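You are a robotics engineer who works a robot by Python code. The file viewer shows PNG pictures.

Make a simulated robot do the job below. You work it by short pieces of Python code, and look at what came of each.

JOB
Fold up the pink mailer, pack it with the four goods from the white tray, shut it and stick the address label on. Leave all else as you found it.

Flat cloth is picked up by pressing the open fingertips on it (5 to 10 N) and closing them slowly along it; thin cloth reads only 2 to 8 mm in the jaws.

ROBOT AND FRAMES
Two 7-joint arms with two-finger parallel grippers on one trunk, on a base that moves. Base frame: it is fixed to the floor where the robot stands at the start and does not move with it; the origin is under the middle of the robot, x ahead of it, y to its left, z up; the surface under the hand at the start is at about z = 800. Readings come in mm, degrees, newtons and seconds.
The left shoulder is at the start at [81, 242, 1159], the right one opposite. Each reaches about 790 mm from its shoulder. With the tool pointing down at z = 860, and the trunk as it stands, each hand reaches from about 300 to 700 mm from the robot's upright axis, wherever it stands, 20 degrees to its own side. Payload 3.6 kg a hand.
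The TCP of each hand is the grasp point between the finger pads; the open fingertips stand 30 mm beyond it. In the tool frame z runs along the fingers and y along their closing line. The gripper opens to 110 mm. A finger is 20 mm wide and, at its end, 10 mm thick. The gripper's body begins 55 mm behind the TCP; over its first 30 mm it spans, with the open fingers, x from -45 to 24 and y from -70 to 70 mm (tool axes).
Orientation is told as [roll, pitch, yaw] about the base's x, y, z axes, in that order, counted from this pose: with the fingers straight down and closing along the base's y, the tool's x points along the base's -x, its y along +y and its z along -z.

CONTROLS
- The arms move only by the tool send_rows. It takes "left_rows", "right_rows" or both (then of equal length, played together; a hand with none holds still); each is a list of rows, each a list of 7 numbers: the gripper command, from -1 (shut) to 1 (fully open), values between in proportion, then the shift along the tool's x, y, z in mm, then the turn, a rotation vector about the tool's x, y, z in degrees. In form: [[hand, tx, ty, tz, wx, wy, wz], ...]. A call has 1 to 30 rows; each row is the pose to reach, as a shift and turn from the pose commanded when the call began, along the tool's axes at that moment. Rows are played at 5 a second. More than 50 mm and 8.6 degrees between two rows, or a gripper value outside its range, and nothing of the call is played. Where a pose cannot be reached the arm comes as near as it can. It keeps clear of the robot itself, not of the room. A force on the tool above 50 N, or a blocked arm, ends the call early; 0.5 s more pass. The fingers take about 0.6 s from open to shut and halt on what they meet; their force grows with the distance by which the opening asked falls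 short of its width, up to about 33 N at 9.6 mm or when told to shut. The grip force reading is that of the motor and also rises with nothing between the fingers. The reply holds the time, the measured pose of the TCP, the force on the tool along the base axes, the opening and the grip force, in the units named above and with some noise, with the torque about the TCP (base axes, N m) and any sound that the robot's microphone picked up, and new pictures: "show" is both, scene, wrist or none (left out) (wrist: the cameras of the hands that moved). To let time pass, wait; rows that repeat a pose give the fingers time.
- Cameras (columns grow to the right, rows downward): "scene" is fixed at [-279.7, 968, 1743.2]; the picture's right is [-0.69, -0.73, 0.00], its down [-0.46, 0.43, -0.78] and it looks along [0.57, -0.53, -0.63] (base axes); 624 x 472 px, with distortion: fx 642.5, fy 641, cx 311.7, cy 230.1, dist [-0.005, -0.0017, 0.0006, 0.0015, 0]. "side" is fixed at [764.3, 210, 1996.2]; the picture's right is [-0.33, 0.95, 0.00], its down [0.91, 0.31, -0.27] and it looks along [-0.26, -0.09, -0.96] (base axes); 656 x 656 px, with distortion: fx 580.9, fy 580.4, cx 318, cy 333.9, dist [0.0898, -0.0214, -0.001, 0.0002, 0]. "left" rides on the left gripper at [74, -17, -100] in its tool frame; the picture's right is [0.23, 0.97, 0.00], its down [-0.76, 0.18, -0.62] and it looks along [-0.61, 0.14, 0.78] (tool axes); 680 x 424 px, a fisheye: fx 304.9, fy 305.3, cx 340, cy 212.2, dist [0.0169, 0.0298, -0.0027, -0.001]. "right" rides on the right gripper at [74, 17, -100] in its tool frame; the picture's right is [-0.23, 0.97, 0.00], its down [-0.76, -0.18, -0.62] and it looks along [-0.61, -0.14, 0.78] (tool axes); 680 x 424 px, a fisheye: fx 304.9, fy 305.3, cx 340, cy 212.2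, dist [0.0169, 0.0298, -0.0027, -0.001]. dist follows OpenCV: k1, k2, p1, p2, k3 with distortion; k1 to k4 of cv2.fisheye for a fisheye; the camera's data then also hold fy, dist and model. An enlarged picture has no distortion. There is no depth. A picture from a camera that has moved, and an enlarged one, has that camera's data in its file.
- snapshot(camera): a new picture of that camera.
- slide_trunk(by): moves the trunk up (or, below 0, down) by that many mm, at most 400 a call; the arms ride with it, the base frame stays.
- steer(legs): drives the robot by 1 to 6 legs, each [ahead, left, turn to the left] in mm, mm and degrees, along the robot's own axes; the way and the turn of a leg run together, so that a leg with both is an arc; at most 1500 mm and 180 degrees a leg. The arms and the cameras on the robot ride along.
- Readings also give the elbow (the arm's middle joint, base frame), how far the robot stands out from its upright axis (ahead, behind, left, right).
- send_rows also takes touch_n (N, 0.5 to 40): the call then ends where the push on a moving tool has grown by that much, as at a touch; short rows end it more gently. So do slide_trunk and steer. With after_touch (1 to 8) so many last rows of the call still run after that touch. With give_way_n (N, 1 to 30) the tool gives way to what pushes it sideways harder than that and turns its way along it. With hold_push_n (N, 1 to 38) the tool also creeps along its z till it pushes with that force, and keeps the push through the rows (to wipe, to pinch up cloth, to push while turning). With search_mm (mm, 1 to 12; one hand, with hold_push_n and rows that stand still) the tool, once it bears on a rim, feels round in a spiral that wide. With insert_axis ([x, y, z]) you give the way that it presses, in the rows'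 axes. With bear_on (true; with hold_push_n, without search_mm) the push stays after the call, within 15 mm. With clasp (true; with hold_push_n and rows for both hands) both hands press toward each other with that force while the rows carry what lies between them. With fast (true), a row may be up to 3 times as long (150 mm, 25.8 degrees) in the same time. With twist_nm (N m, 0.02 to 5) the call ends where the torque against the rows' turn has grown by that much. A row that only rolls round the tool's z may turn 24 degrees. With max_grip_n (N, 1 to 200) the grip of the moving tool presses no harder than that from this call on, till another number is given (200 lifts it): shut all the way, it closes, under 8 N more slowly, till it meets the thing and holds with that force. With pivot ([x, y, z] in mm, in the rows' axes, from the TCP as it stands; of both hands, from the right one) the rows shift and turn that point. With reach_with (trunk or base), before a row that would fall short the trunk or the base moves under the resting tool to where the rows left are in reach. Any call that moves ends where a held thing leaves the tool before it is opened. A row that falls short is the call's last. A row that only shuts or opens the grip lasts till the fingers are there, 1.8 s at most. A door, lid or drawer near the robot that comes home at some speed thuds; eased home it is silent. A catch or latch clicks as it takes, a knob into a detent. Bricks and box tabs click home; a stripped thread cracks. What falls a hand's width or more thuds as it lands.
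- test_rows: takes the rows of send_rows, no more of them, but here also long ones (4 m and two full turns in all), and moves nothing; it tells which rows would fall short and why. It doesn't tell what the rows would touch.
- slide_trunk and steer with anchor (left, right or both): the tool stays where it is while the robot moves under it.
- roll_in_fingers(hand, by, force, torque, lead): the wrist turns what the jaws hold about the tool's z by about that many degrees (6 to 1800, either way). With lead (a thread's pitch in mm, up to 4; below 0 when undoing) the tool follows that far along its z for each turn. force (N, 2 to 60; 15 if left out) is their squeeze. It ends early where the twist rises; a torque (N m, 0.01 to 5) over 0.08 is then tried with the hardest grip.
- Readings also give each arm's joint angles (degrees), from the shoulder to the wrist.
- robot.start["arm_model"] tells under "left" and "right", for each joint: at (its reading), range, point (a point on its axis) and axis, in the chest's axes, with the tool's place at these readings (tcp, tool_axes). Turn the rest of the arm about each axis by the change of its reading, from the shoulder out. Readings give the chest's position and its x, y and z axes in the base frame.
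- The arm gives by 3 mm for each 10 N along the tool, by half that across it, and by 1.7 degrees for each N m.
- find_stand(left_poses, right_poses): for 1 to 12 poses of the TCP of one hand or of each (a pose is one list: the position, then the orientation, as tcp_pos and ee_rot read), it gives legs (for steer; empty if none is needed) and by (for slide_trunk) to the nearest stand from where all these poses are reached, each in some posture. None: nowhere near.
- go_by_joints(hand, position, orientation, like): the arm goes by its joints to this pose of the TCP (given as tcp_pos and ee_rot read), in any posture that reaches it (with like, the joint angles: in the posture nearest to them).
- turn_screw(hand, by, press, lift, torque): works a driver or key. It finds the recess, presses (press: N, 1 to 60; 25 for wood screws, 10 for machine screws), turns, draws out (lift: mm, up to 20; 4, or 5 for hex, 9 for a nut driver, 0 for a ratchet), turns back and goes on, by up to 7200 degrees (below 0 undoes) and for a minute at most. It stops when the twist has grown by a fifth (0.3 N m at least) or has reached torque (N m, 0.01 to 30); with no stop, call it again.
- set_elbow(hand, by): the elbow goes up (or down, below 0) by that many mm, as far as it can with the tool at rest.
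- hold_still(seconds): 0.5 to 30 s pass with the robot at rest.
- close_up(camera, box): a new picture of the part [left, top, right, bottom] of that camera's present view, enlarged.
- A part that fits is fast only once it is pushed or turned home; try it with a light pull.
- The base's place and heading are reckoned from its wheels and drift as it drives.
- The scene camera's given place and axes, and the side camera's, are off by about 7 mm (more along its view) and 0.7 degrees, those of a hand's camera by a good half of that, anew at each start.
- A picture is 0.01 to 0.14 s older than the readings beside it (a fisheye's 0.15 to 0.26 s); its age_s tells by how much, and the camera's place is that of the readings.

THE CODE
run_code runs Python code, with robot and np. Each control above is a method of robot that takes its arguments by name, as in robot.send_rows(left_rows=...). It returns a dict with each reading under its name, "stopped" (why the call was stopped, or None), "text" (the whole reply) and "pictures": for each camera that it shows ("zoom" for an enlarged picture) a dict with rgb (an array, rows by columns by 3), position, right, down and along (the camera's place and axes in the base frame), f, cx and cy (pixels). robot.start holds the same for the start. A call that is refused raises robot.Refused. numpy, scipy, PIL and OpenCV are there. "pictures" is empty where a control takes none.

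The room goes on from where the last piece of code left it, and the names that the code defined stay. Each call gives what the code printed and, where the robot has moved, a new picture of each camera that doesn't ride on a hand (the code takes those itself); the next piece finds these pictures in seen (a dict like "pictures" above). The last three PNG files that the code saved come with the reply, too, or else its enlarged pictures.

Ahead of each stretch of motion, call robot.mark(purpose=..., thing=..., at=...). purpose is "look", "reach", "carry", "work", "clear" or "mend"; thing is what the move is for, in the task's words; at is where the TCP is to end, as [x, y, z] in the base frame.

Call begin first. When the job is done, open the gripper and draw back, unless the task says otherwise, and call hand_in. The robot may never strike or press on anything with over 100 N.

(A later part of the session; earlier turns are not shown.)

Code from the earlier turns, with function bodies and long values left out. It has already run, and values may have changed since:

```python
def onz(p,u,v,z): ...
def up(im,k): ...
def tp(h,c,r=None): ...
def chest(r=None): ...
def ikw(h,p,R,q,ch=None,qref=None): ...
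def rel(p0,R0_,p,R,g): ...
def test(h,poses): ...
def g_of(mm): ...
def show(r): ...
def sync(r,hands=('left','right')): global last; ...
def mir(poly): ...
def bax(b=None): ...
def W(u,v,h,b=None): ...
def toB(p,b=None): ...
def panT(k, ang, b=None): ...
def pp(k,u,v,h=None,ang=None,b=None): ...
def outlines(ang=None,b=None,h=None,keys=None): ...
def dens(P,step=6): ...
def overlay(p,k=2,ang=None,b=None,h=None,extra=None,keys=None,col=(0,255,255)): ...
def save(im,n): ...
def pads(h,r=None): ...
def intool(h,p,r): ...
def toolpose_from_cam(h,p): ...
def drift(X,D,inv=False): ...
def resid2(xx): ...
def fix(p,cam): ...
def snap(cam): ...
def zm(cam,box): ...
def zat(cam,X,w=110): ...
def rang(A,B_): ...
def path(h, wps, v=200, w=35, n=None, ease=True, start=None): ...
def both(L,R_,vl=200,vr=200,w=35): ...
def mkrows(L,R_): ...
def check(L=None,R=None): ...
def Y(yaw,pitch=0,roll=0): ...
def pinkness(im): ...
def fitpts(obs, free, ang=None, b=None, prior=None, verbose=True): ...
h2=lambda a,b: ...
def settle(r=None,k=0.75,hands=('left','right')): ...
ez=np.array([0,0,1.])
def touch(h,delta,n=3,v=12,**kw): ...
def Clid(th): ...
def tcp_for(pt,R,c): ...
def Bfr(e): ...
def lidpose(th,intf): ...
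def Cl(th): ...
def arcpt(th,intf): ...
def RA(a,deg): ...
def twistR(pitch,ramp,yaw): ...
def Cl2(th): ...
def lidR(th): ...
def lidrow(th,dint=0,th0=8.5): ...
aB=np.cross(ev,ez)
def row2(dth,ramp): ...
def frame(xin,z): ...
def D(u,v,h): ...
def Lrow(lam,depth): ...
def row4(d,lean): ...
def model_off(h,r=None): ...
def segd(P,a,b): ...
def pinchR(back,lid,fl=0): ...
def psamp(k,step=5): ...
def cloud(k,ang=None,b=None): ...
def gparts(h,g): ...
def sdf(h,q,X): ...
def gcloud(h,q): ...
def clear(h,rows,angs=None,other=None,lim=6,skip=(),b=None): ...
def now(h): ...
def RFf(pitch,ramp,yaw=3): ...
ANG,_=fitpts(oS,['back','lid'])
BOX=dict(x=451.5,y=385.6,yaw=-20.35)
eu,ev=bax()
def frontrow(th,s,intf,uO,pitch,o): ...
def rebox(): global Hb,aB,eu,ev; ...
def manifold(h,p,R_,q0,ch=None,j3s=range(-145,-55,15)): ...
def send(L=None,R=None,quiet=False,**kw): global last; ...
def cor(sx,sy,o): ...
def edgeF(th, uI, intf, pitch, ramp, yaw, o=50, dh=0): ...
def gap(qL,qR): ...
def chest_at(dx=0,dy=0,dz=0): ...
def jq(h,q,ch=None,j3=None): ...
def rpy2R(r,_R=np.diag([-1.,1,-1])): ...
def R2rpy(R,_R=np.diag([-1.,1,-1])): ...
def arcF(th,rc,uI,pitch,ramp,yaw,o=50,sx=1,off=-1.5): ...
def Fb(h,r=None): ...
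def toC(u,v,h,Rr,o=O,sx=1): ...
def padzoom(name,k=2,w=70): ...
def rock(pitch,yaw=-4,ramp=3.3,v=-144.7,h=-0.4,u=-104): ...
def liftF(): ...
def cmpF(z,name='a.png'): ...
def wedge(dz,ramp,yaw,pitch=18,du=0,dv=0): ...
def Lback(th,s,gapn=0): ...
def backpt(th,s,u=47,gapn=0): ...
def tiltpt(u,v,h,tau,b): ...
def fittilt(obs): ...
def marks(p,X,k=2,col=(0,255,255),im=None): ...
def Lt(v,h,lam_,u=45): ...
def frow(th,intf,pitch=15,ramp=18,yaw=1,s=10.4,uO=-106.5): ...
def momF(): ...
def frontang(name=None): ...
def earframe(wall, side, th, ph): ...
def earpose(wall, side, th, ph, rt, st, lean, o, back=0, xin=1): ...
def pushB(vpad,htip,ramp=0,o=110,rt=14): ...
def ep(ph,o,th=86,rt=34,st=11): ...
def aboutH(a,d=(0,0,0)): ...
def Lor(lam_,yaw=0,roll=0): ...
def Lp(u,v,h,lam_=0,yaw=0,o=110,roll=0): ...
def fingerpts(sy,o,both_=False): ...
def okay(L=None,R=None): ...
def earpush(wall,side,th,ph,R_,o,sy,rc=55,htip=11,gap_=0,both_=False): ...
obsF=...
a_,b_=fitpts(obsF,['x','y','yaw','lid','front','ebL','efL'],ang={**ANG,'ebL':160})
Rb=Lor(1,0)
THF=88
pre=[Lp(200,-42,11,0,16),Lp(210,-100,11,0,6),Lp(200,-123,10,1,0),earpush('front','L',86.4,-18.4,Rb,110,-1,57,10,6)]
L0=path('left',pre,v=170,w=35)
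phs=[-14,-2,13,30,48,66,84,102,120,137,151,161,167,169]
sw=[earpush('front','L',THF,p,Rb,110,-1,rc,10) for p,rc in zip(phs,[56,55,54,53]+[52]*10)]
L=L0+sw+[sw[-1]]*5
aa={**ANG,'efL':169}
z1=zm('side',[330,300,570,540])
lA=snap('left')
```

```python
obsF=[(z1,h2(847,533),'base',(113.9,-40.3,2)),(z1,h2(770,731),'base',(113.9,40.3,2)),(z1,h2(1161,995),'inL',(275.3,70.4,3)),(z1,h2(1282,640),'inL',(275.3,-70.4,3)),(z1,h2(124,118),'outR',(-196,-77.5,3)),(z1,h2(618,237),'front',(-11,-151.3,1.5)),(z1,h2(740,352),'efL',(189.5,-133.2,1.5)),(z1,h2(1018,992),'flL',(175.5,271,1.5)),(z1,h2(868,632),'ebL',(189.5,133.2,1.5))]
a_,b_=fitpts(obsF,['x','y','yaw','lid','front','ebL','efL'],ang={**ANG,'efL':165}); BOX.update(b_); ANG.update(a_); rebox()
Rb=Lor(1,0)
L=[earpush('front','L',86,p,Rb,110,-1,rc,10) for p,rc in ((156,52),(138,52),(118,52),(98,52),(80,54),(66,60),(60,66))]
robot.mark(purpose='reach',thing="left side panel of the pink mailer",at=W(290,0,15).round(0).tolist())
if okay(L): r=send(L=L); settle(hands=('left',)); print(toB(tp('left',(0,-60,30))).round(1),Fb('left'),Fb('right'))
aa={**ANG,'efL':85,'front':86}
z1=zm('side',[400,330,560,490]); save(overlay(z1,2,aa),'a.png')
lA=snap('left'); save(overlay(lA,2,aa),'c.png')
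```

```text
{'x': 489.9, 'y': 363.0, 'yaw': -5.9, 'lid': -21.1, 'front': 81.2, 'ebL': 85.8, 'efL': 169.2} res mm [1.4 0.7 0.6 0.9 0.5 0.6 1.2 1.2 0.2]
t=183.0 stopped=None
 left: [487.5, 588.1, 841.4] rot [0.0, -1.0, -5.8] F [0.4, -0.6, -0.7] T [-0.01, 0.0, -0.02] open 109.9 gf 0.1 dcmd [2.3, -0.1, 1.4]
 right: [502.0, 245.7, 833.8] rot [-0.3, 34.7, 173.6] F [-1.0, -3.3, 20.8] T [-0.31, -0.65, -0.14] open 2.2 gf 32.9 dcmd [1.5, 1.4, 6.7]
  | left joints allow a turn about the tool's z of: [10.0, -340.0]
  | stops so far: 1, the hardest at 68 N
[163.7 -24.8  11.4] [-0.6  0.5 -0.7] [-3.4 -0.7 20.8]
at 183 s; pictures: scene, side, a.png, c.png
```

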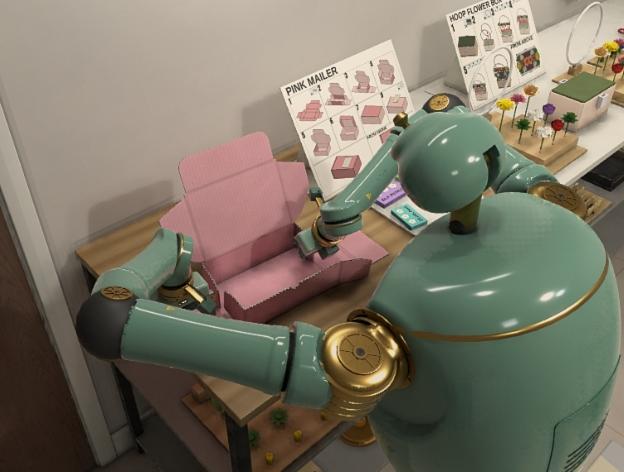

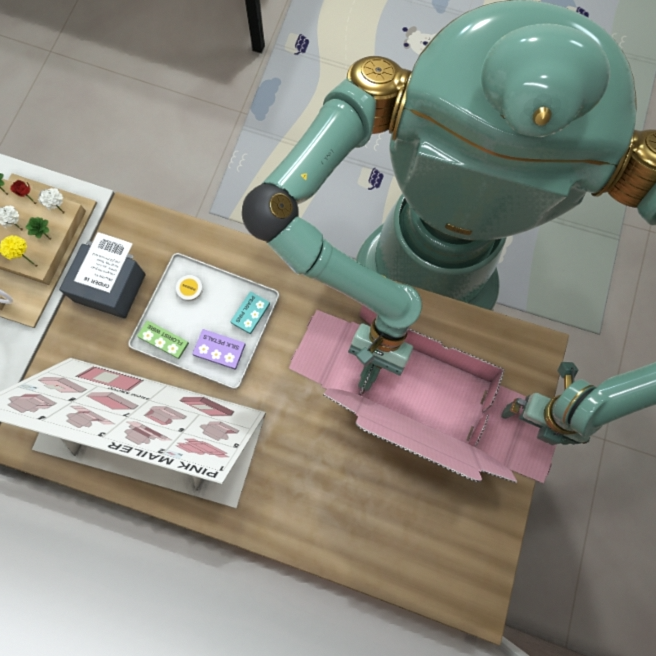

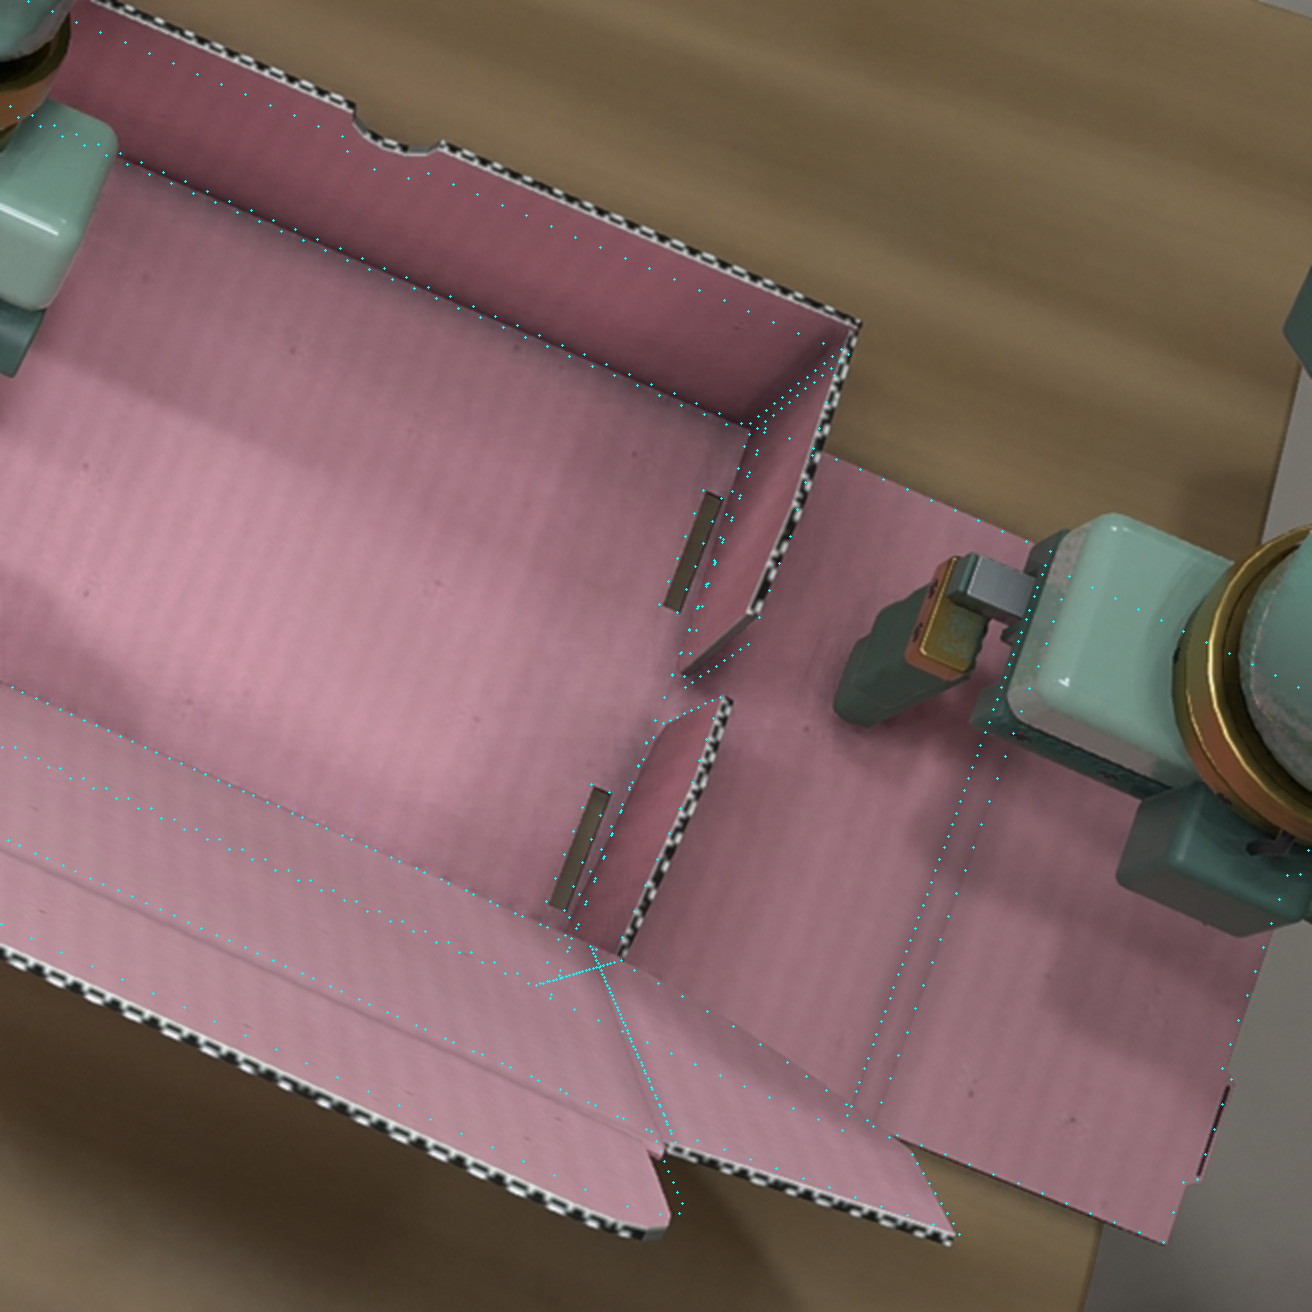

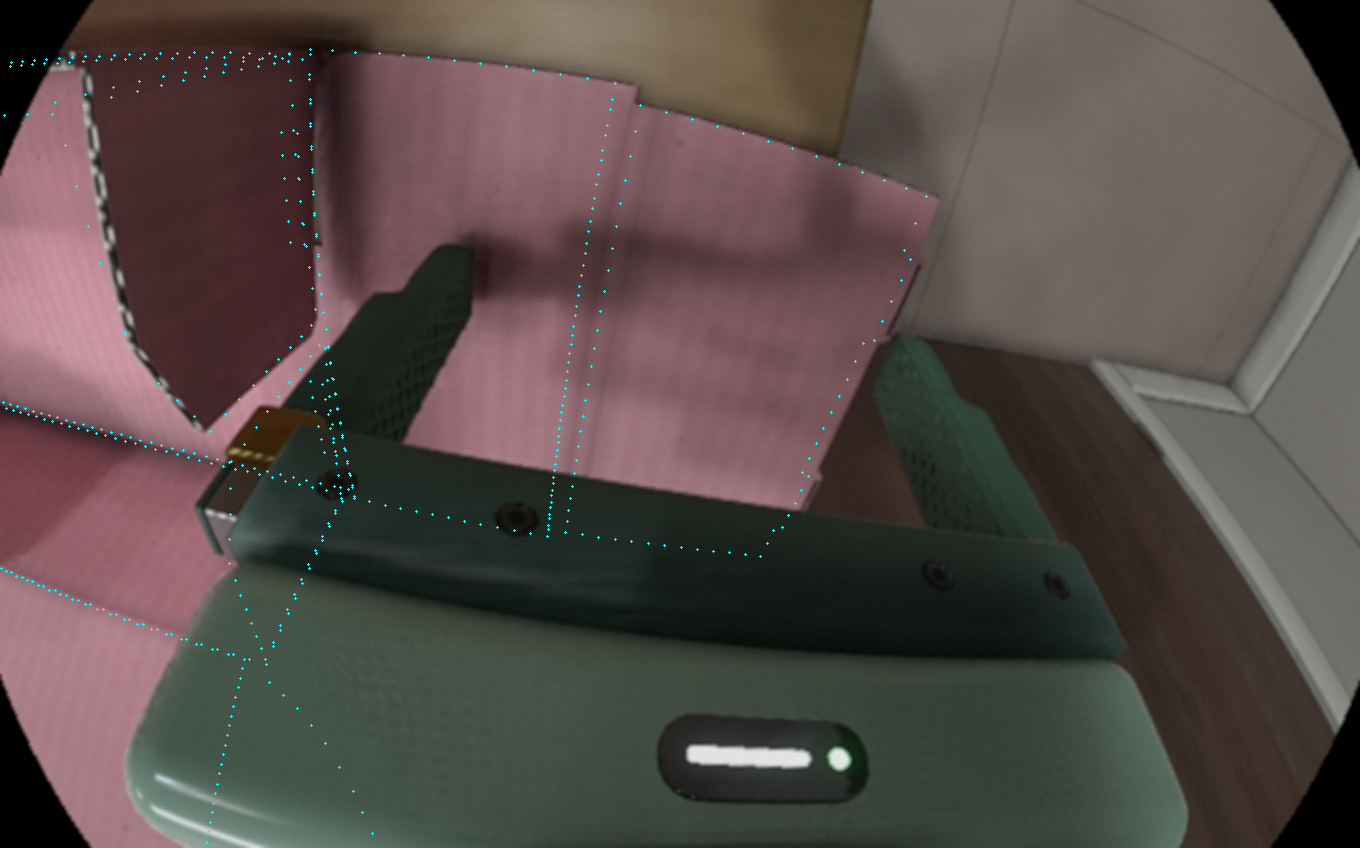

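```python
obsF=[(z1,h2(693,552),'base',(113.9,-40.3,2)),(z1,h2(579,849),'base',(113.9,40.3,2)),(z1,h2(1165,1244),'inL',(275.3,70.4,3)),(z1,h2(857,325),'front',(117.5,-151.3,1.5)),(z1,h2(353,104),'front',(-11,-151.3,1.5)),(z1,h2(756,611),'efL',(189.5,-133.2,1.5)),(z1,h2(727,700),'ebL',(189.5,133.2,1.5)),(z1,h2(622,957),'ebL',(117.5,149.3,1.5)),(z1,h2(952,1240),'flL',(175.5,271,1.5)),(lA,h2(940,199),'inL',(275.3,-70.4,3)),(lA,h2(638,86),'outL',(196,-77.5,3)),(lA,h2(203,428),'efL',(189.5,-133.2,1.5))]
a_,b_=fitpts(obsF,['x','y','yaw','lid','front','ebL','efL','back'],ang={**ANG,'efL':85}); BOX.update(b_); ANG.update(a_); rebox()
print(toB(onz(lA,*h2(838,156),800)),toB(onz(lA,*h2(868,5),800)))
def Lc(u,v,h,lean,o=0,yaw=0,lam_=0,y=None):
    # the right fingertip's outer (right) edge at (u,v,h); tool leaning left by lean
    R_=RA(ez,yaw)@RA(ev,-lean)@RA(aB,lam_)@Y(BOX['yaw']); return (tcp_for(W(u,v,h),R_,(0,-o/2-10 if y is None else y,30)),R_,g_of(o))
q=Lc(266,0,-14,35); print(toB(q[0]),toB(q[0]-100*q[1][:,2]))
for yaw,lam_ in ((0,0),(15,0),(0,15),(15,15)):
  for a in [(266,-5,-14,35),(220,-5,100,30),(120,-5,140,20),(64,-5,79,20),(100,-5,22,0)]:
    print(yaw,lam_,a,jq('left',Lc(*a,yaw=yaw,lam_=lam_))[0])
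```

```text
{'x': 489.3, 'y': 363.7, 'yaw': -6.1, 'lid': -23.8, 'front': 81.1, 'ebL': 85.7, 'efL': 87.7, 'back': 91.1} res mm [0.2 0.4 0.3 1.3 1.6 1.5 1.2 0.4 0.8 3.  4.5 4.1]
[250.02211605 -73.02468972   0.        ] [ 245.30503476 -109.63292789    0.        ]
[2.91398814e+02 6.27673248e-14 4.83879697e+00] [3.48756457e+02 5.33910619e-14 8.67540014e+01]
0 0 (266, -5, -14, 35) [ 109.   51. -123.   71.  -58.   74. -210.]
0 0 (220, -5, 100, 30) [ 126.   51. -123.   85.  -67.   79. -191.]
0 0 (120, -5, 140, 20) [ 134.   38. -123.   93.  -71.   76. -168.]
0 0 (64, -5, 79, 20) [ 127.   31. -123.   94.  -72.   64. -157.]
0 0 (100, -5, 22, 0) [ 122.   25. -123.   93.  -95.   76. -148.]
15 0 (266, -5, -14, 35) [ 110.   58. -123.   82.  -58.   60. -188.]
15 0 (220, -5, 100, 30) [ 128.   57. -123.   94.  -70.   69. -169.]
15 0 (120, -5, 140, 20) [ 136.   40. -123.   99.  -75.   70. -146.]
15 0 (64, -5, 79, 20) [ 128.   33. -123.  101.  -78.   58. -134.]
15 0 (100, -5, 22, 0) [ 122.   25. -123.   94.  -95.   76. -132.]
0 15 (266, -5, -14, 35) [ 110.   62. -123.   87.  -57.   50. -197.]
0 15 (220, -5, 100, 30) [ 129.   61. -123.  101.  -73.   59. -174.]
0 15 (120, -5, 140, 20) [ 137.   45. -123.  108.  -84.   59. -147.]
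0 15 (64, -5, 79, 20) [ 129.   37. -123.  110.  -93.   50. -130.]
0 15 (100, -5, 22, 0) [ 123.   30. -123.  108. -115.   68. -126.]
15 15 (266, -5, -14, 35) [ 111.   66. -123.   98.  -70.   37. -167.]
15 15 (220, -5, 100, 30) [ 130.   65. -123.  109.  -87.   53. -145.]
15 15 (120, -5, 140, 20) [ 138.   45. -123.  114.  -95.   59. -122.]
15 15 (64, -5, 79, 20) [ 130.   36. -123.  114. -106.   52. -104.]
15 15 (100, -5, 22, 0) [ 123.   28. -123.  108. -117.   72. -111.]
at 183 s; pictures: none, as the robot has not moved
```

```python
def Lori(lean,yaw=0,lam_=0): return RA(ez,yaw)@RA(ev,-lean)@RA(aB,lam_)@Y(BOX['yaw'])
def Lcen(u,v,h,R_,o=0): return (tcp_for(W(u,v,h),R_,(0,-o/2,30)),R_,g_of(o))
def fcloud(q):
    o=(q[2]+1)*55; P=[]
    for z in np.arange(30,-45,-1.5):
        t=10 if z>8 else 13.4
        for x in np.linspace(-10,10,9):
            for y in (-o/2-t,-o/2,o/2,o/2+t): P.append((x,y,z))
    return toB(np.array(P)@q[1].T+q[0])
def report(q):
    c=fcloud(q); te=257.5+0.105*c[:,1]; low=c[:,2]<1
    up_=c[(c[:,2]>-1)&(c[:,2]<4)]
    return dict(table=round(float((c[low,0]-te[low]).min()),1) if low.any() else None,at_board=round(float(up_[:,0].min()),1) if len(up_) else None,vb=round(float(up_[np.argmin(up_[:,0]),1]),0) if len(up_) else None,umin=round(float(c[:,0].min()),1))
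Rs=Lori(40,32,6)
for u,h in ((292,-20),(276,-22),(274,-26)): q=Lcen(u,-2,h,Rs); print(u,h,report(q),jq('left',q)[0])
```

```text
292 -20 {'table': 22.8, 'at_board': 288.4, 'vb': -14.0, 'umin': 279.7} [ 110.   68. -123.   95.  -62.   36. -162.]
276 -22 {'table': 6.8, 'at_board': 272.4, 'vb': -14.0, 'umin': 263.7} [ 110.   67. -123.   97.  -65.   33. -157.]
274 -26 {'table': 4.8, 'at_board': 271.1, 'vb': -15.0, 'umin': 261.7} [ 109.   66. -123.   97.  -64.   33. -157.]
at 183 s; pictures: none, as the robot has not moved
```

```python
L1=path('left',[Lp(160,-70,35,1),Lp(138,-107,54,0),Lp(106,-105,55,0),Lp(103,-85.5,55,0)],v=150)
L1+=[L1[-1]]
clear('left',L1[:-3],lim=3)
st=(L1[-1][0],L1[-1][1],1.0)
L2=path('left',[Lp(108,-101,57,0),Lp(160,-98,62,0,6,85),Lcen(270,-30,45,Lori(24,20,4),10),Lcen(300,-4,5,Rs,0),Lcen(294,-2,-20,Rs,0)],v=190,w=38,start=st)
clear('left',L2[1:],{**ANG,'front':87},lim=4)
if okay(L1+L2):
    robot.mark(purpose='work',thing="set the pink mailer's front wall upright again",at=L1[-1][0].round(0).tolist())
    r=send(L=L1,quiet=True); zN=zm('side',[400,330,560,490]); print(Fb('left'))
    robot.mark(purpose='reach',thing="tip of the pink mailer's left side panel",at=L2[-1][0].round(0).tolist())
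    r=send(L=L2); settle(hands=('left',)); print(report(now('left')[0]),Fb('left'),Fb('right'))
    aa={**ANG,'front':87,'back':90}
    z1=zm('side',[430,330,610,510]); save(overlay(z1,2,aa),'a.png')
    lA=snap('left'); save(overlay(lA,2,aa),'c.png')
```

```text
7 z=787
8 z=773
[-0.5 -0.7 -0.1]
t=187.1 stopped=None
 left: [506.5, 672.7, 801.3] rot [-40.3, -4.7, 29.8] F [0.0, -0.3, 0.1] T [0.0, -0.04, 0.03] open 0.0 gf 25.2 dcmd [-0.9, 0.6, -1.6]
 right: [502.1, 245.9, 833.8] rot [-0.4, 34.6, 173.5] F [-2.7, -3.2, 20.0] T [-0.27, -0.63, -0.15] open 2.2 gf 32.6 dcmd [1.6, 1.6, 6.7]
  | left joints allow a turn about the tool's z of: [10.0, -350.0]
  | stops so far: 1, the hardest at 68 N
{'table': 25.3, 'at_board': 290.9, 'vb': -15.0, 'umin': 282.1} [-0.3  0.   0.1] [-3.5 -2.3 20. ]
at 187 s; pictures: scene, side, a.png, c.png
```

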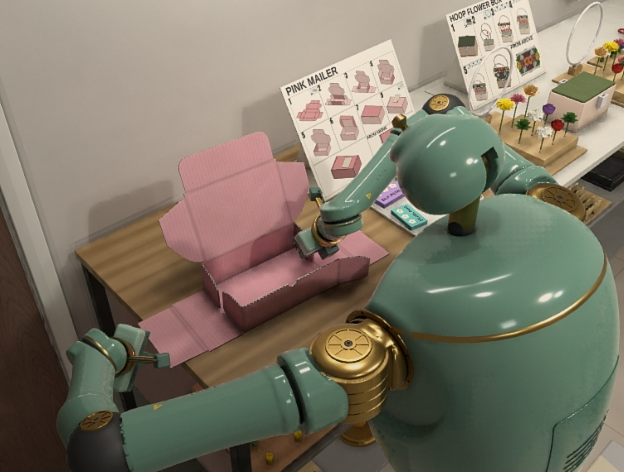

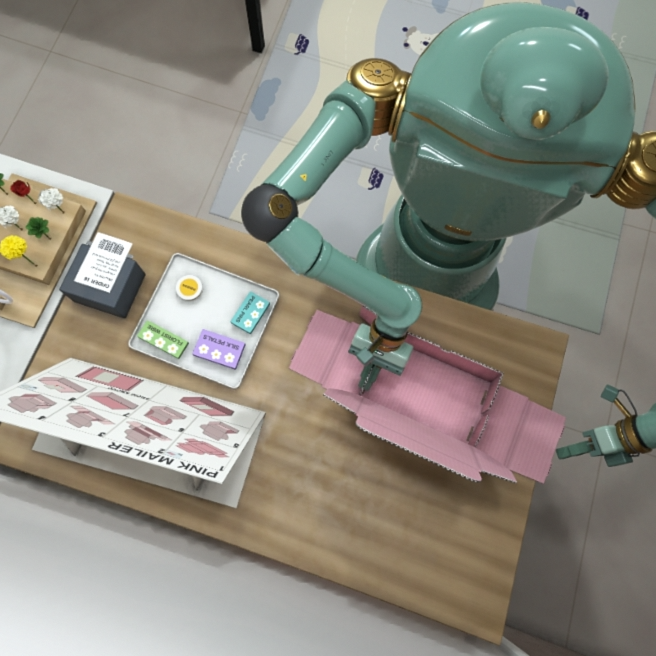

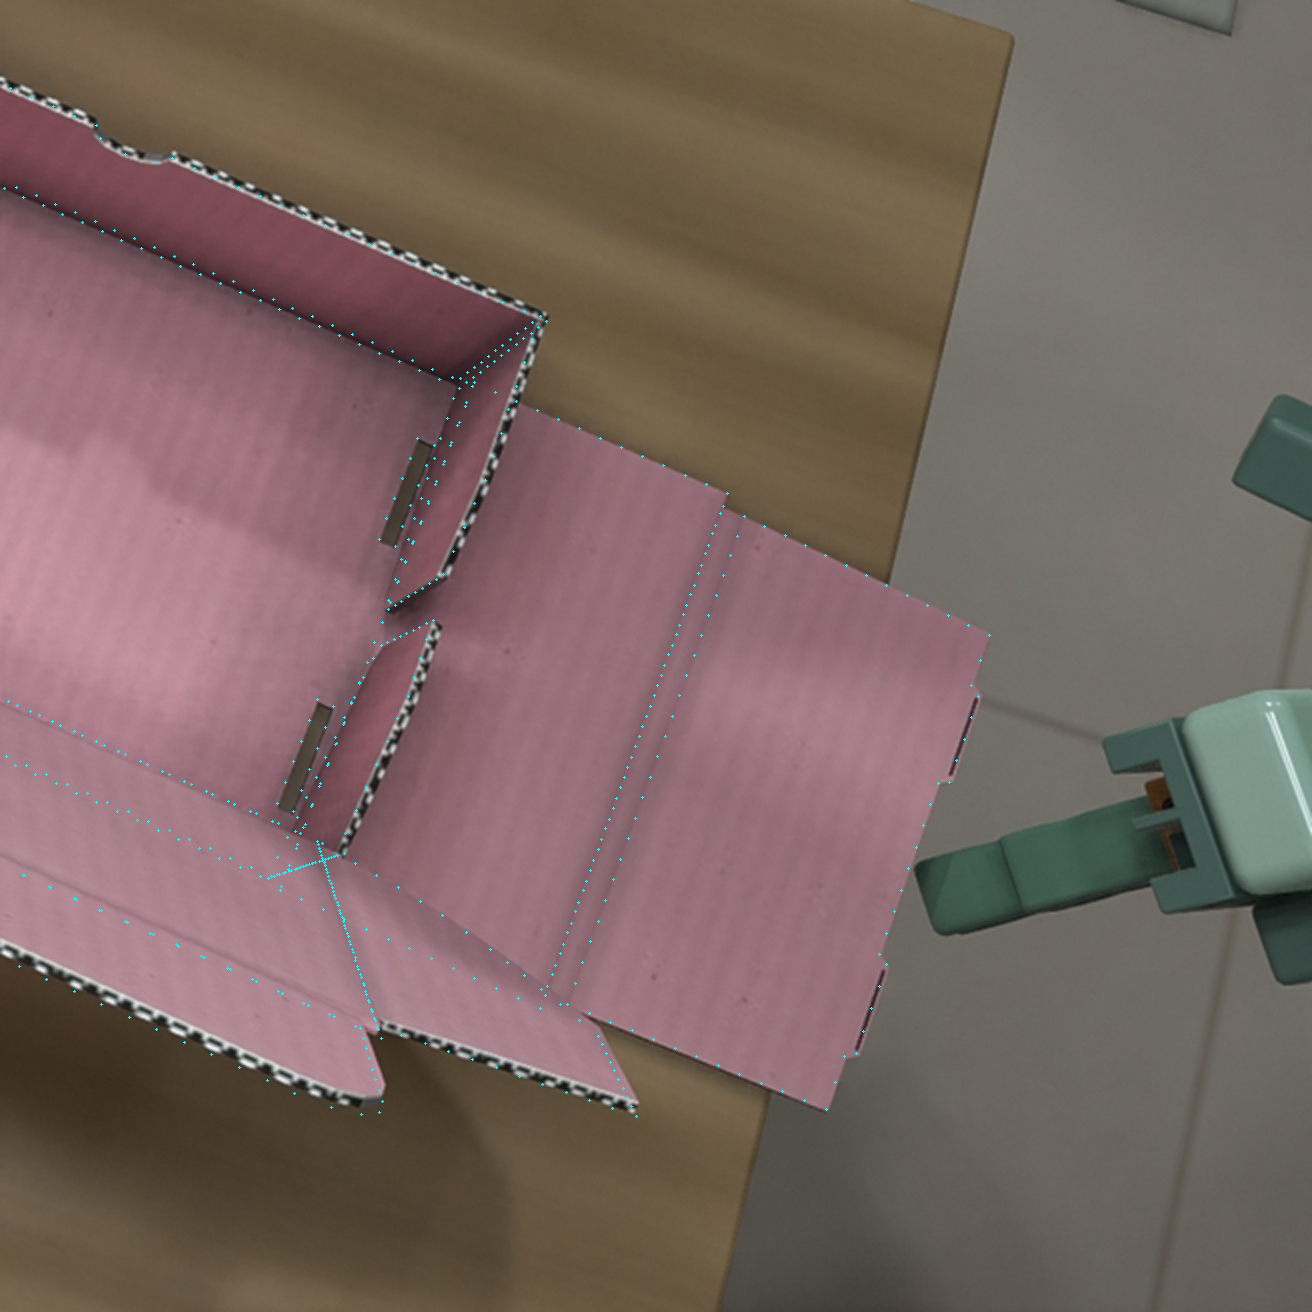

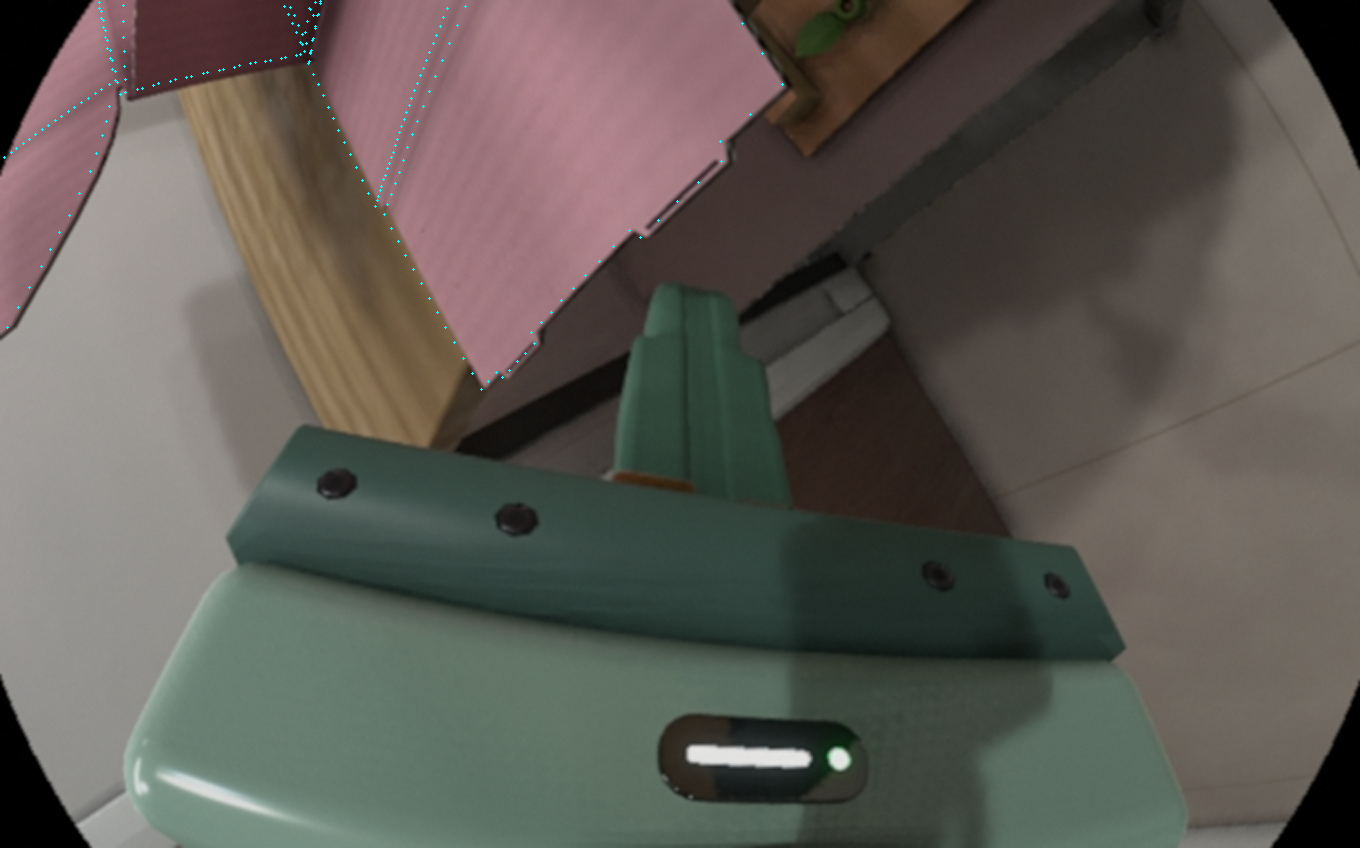

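```python
ANG.update(front=86.5,back=90,lid=-22.3)
def lead(u,v,h,R_,nrm,o=0):
    # put the shut fingertips' corner that leads along nrm at (u,h), their middle at v
    P=np.array([(x,y,30.) for x in (-10,10) for y in (-o/2-10,-o/2+(10 if o<1 else 0))]); k=np.argmax((P@R_.T)@nrm)
    p=tcp_for(W(u,v,h),R_,P[k]); p=p+ev*(v-toB(p+R_@[0,-o/2,30])[1]); return (p,R_,g_of(o))
def sideA(al,rC,lean,yaw,lam_,v=-3):
    a=np.radians(al); return lead(120.5+rC*np.cos(a),v,1.5+rC*np.sin(a),Lori(lean,yaw,lam_),-eu)
tabA=[(-6.5,153,40,32,6),(-5.5,147,40,32,6),(0,144,40,32,6),(7,141,40,32,6),(16,137,39,30,6),(26,134,37,27,7),(37,133,34,23,8),(48,133,31,18,9),(59,133,28,13,10),(69,133,25,8,10),(77,133,23,4,10),(82,133,22,2,10)]
L=[sideA(*a) for a in tabA]
for a,q in zip(tabA,L): print(a[0],report(q)['table'],jq('left',q)[0][6],end=' | ')
clear('left',L,skip=('inL','spL','outL'),lim=5)
if okay(L):
    robot.mark(purpose='work',thing="raise the left side of the pink mailer",at=L[-1][0].round(0).tolist())
    r=send(L=L); print(Fb('left'),Fb('right'))
    aa={**ANG,'outL':76,'spL':6,'inL':6,'efL':90,'ebL':90}
    z1=zm('side',[400,320,580,500]); save(overlay(z1,2,aa),'a.png')
    lA=snap('left'); save(overlay(lA,2,aa),'c.png')
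    zS=zm('scene',[120,180,320,380]); save(overlay(zS,2,aa),'b.png')
```

```text
-6.5 15.8 -156.0 | -5.5 10.1 -154.0 | 0 14.7 -152.0 | 7 None -150.0 | 16 None -149.0 | 26 None -148.0 | 37 None -147.0 | 48 None -149.0 | 59 None -150.0 | 69 None -152.0 | 77 None -154.0 | 82 None -155.0 | 0 z=771
1 z=775
2 z=789
t=189.8 stopped=None
 left: [497.3, 522.6, 960.1] rot [-22.2, -9.3, -0.6] F [0.0, 0.7, 0.7] T [0.0, 0.02, -0.02] open 0.0 gf 25.6 dcmd [-0.5, -1.3, 1.6]
 right: [502.2, 245.9, 833.8] rot [-0.4, 34.6, 173.5] F [-1.9, -3.3, 19.4] T [-0.22, -0.57, -0.12] open 2.2 gf 32.7 dcmd [1.7, 1.6, 6.7]
  | left joints allow a turn about the tool's z of: [10.0, -330.0]
  | stops so far: 1, the hardest at 68 N
[ 0.7 -0.1  0.7] [-3.5 -1.5 19.4]
at 190 s; pictures: scene, side, a.png, c.png, b.png
```

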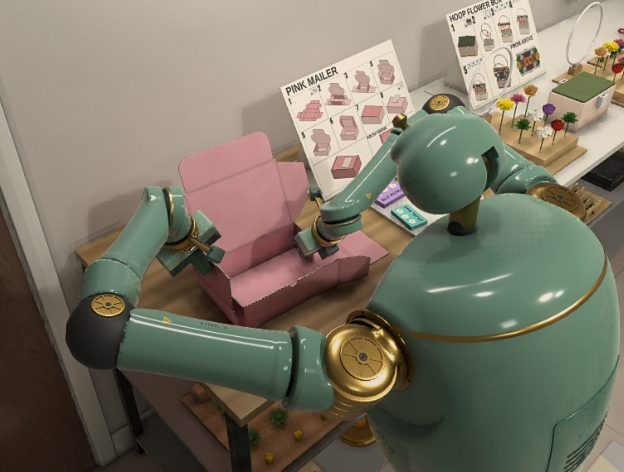

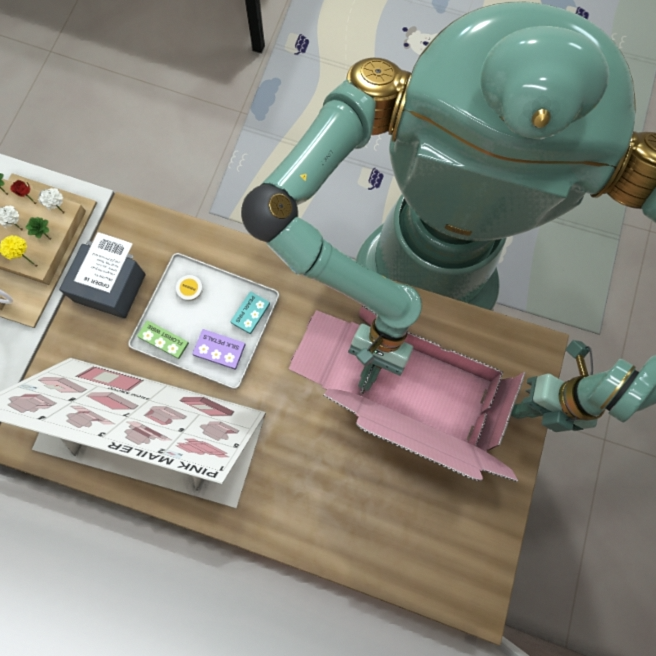

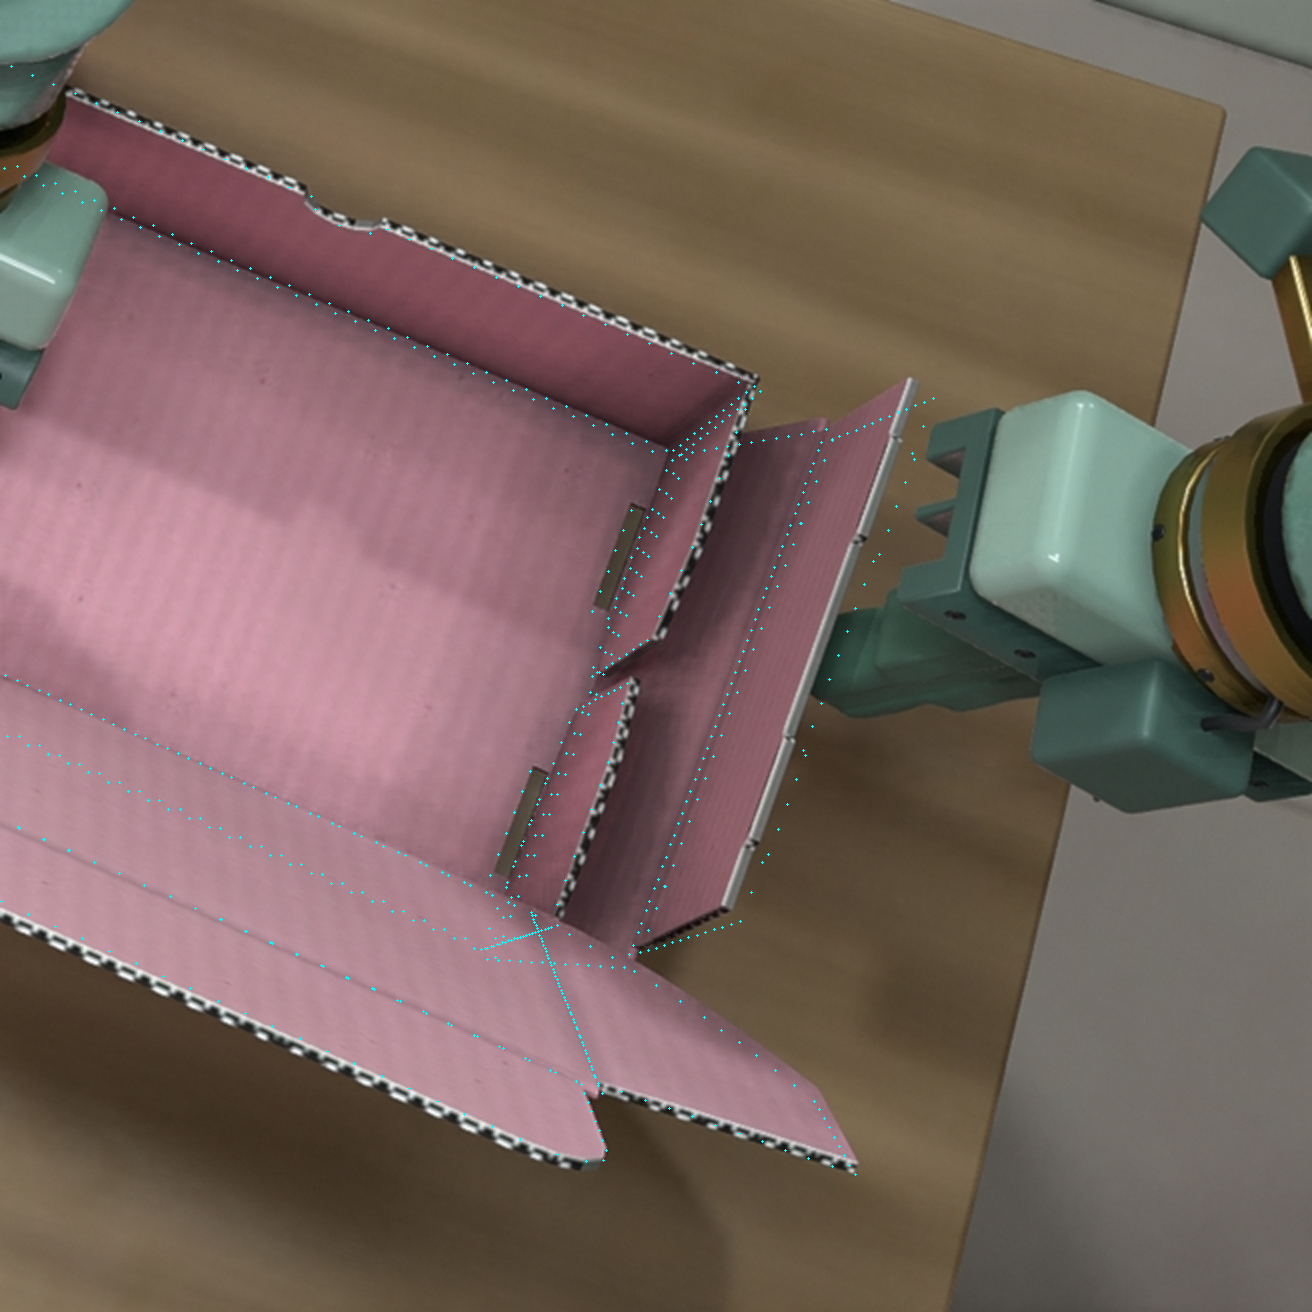

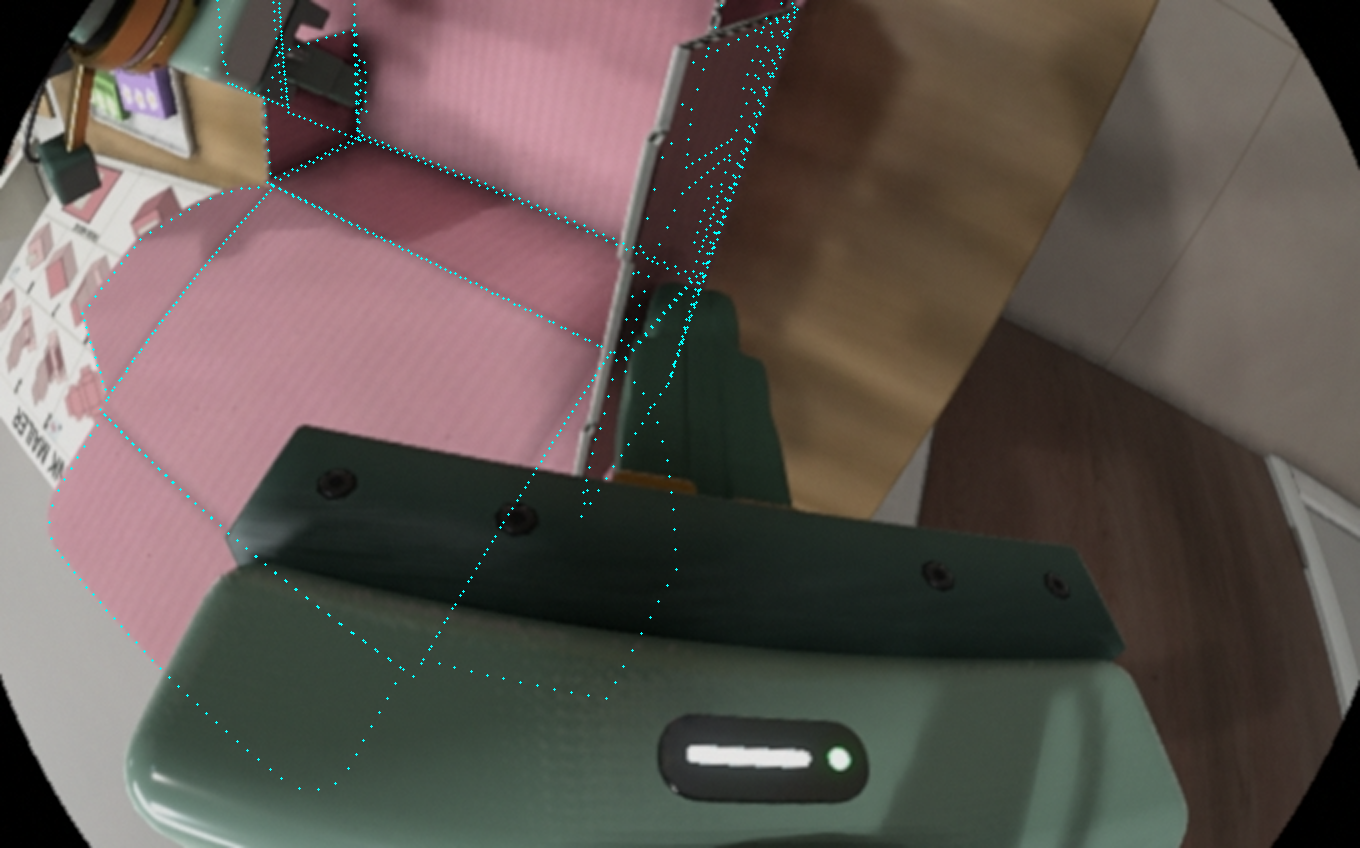

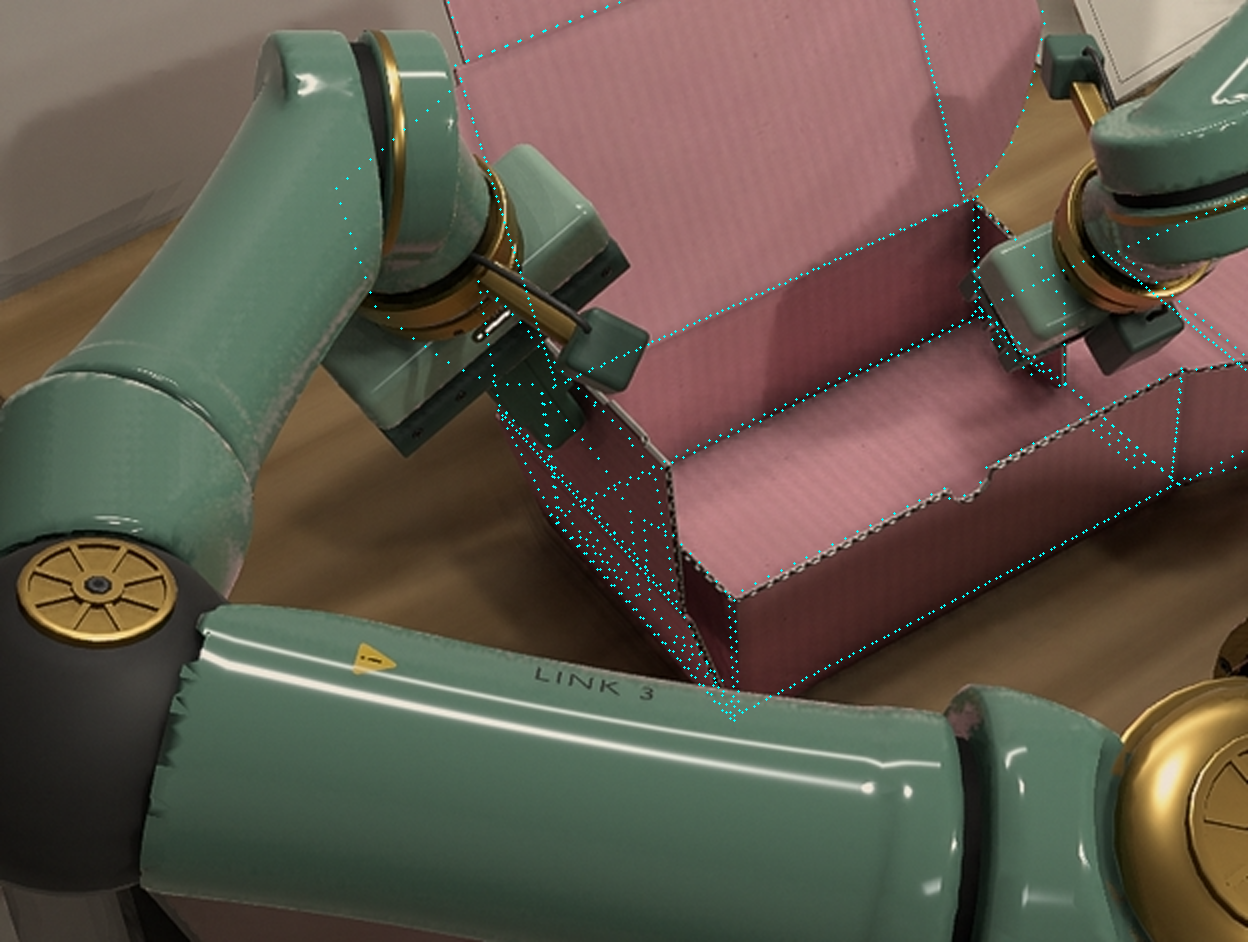

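```python
def rollB(be,lean,o=None,Rc=55,uL=124.0,lam_=10,v=-3,du=-1.0):
    b=np.radians(be); g=np.radians(min(0.65*be,92)); d=np.array([-np.sin(b),np.cos(b)]); n=np.array([np.cos(b),np.sin(b)])
    P=np.array([120.5+du-6.5*np.sin(g),77+6.5*np.cos(g)])+Rc*d+1.5*n; R_=Lori(lean,0,lam_); nrm=-(n[0]*eu+n[1]*ez)
    if o is None:
        q=lead(P[0],v,P[1],R_,nrm,10); uP=toB(q[0]+R_@[0,-5,30])[0]; o=(uL-uP)/np.cos(np.radians(lean))
    q=lead(P[0],v,P[1],R_,nrm,max(o,1.01)); return (q[0],q[1],g_of(o))
LB=[sideA(87,133,21,1,10),rollB(7,20,5),rollB(18,20,14),rollB(30,20,26),rollB(42,20,40),rollB(54,20,None,uL=127),rollB(66,20,None,uL=126.5),rollB(78,20,None,uL=125.5),rollB(90,20,None,uL=124.5)]
for q in LB: o=(q[2]+1)*55; print(round(o,1),toB(q[0]+q[1]@[0,-o/2,30]).round(1),toB(q[0]+q[1]@[0,o/2,30]).round(1),jq('left',q)[0][6],gap(q,now('right')[0])[1])
clear('left',LB,skip=('inL','spL','outL'),lim=4)
if okay(LB):
    robot.mark(purpose='work',thing="roll the pink mailer's left inner panel over the ears",at=LB[-1][0].round(0).tolist())
    r=send(L=LB); print(Fb('left'),Fb('right'),toB(pads('left')).round(1))
    aa={**ANG,'outL':90,'spL':58,'inL':32,'efL':90,'ebL':90}
    z1=zm('side',[400,320,580,500]); save(overlay(z1,2,aa,keys=['outL','spL','inL','front','back']),'a.png')
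    lA=snap('left'); save(overlay(lA,2,aa,keys=['outL','spL','inL','front','back']),'c.png')
    zS=zm('scene',[170,220,300,350]); save(up(zS['rgb'],2),'b.png')
```

```text
0.0 [137.6  -3.  132.4] [137.6  -3.  132.4] -153.0 188
5.0 [123.8  -3.  136.5] [128.5  -3.  134.8] -153.0 174
14.0 [112.6  -3.  134.3] [125.8  -3.  129.6] -151.0 163
26.0 [101.1  -3.  129.7] [125.6  -3.  120.8] -150.0 151
40.0 [ 90.8  -3.  122.9] [128.4  -3.  109.2] -149.0 141
47.7 [ 82.1  -3.  114.1] [127.   -3.   97.7] -147.0 132
54.3 [ 75.4  -3.  103.7] [126.5  -3.   85.1] -146.0 126
68.0 [61.6 -3.  95.7] [125.5  -3.   72.4] -144.0 112
69.1 [59.6 -3.  83.5] [124.5  -3.   59.9] -143.0 110
8 ebL:tip+=1 efL:tip+=2
t=192.4 stopped=None
 left: [489.8, 465.6, 901.0] rot [-20.2, -9.5, -3.0] F [0.7, 0.3, 0.6] T [-0.07, -0.01, 0.06] open 69.4 gf 0.2 dcmd [-2.2, -0.5, 1.5]
 right: [502.2, 246.0, 833.8] rot [-0.1, 34.5, 173.5] F [-1.7, -0.7, 19.9] T [-0.26, -0.55, -0.1] open 2.2 gf 32.9 dcmd [1.7, 1.7, 6.7]
  | left joints allow a turn about the tool's z of: [20.0, -320.0]
  | stops so far: 1, the hardest at 68 N
[0.4 0.7 0.6] [-0.9 -1.6 19.9] [[123.4 -14.3  59.8]
 [124.4   4.4  63. ]
 [ 58.1 -14.7  83.5]
 [ 59.2   4.   86.6]]
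at 192 s; pictures: scene, side, a.png, c.png, b.png
```

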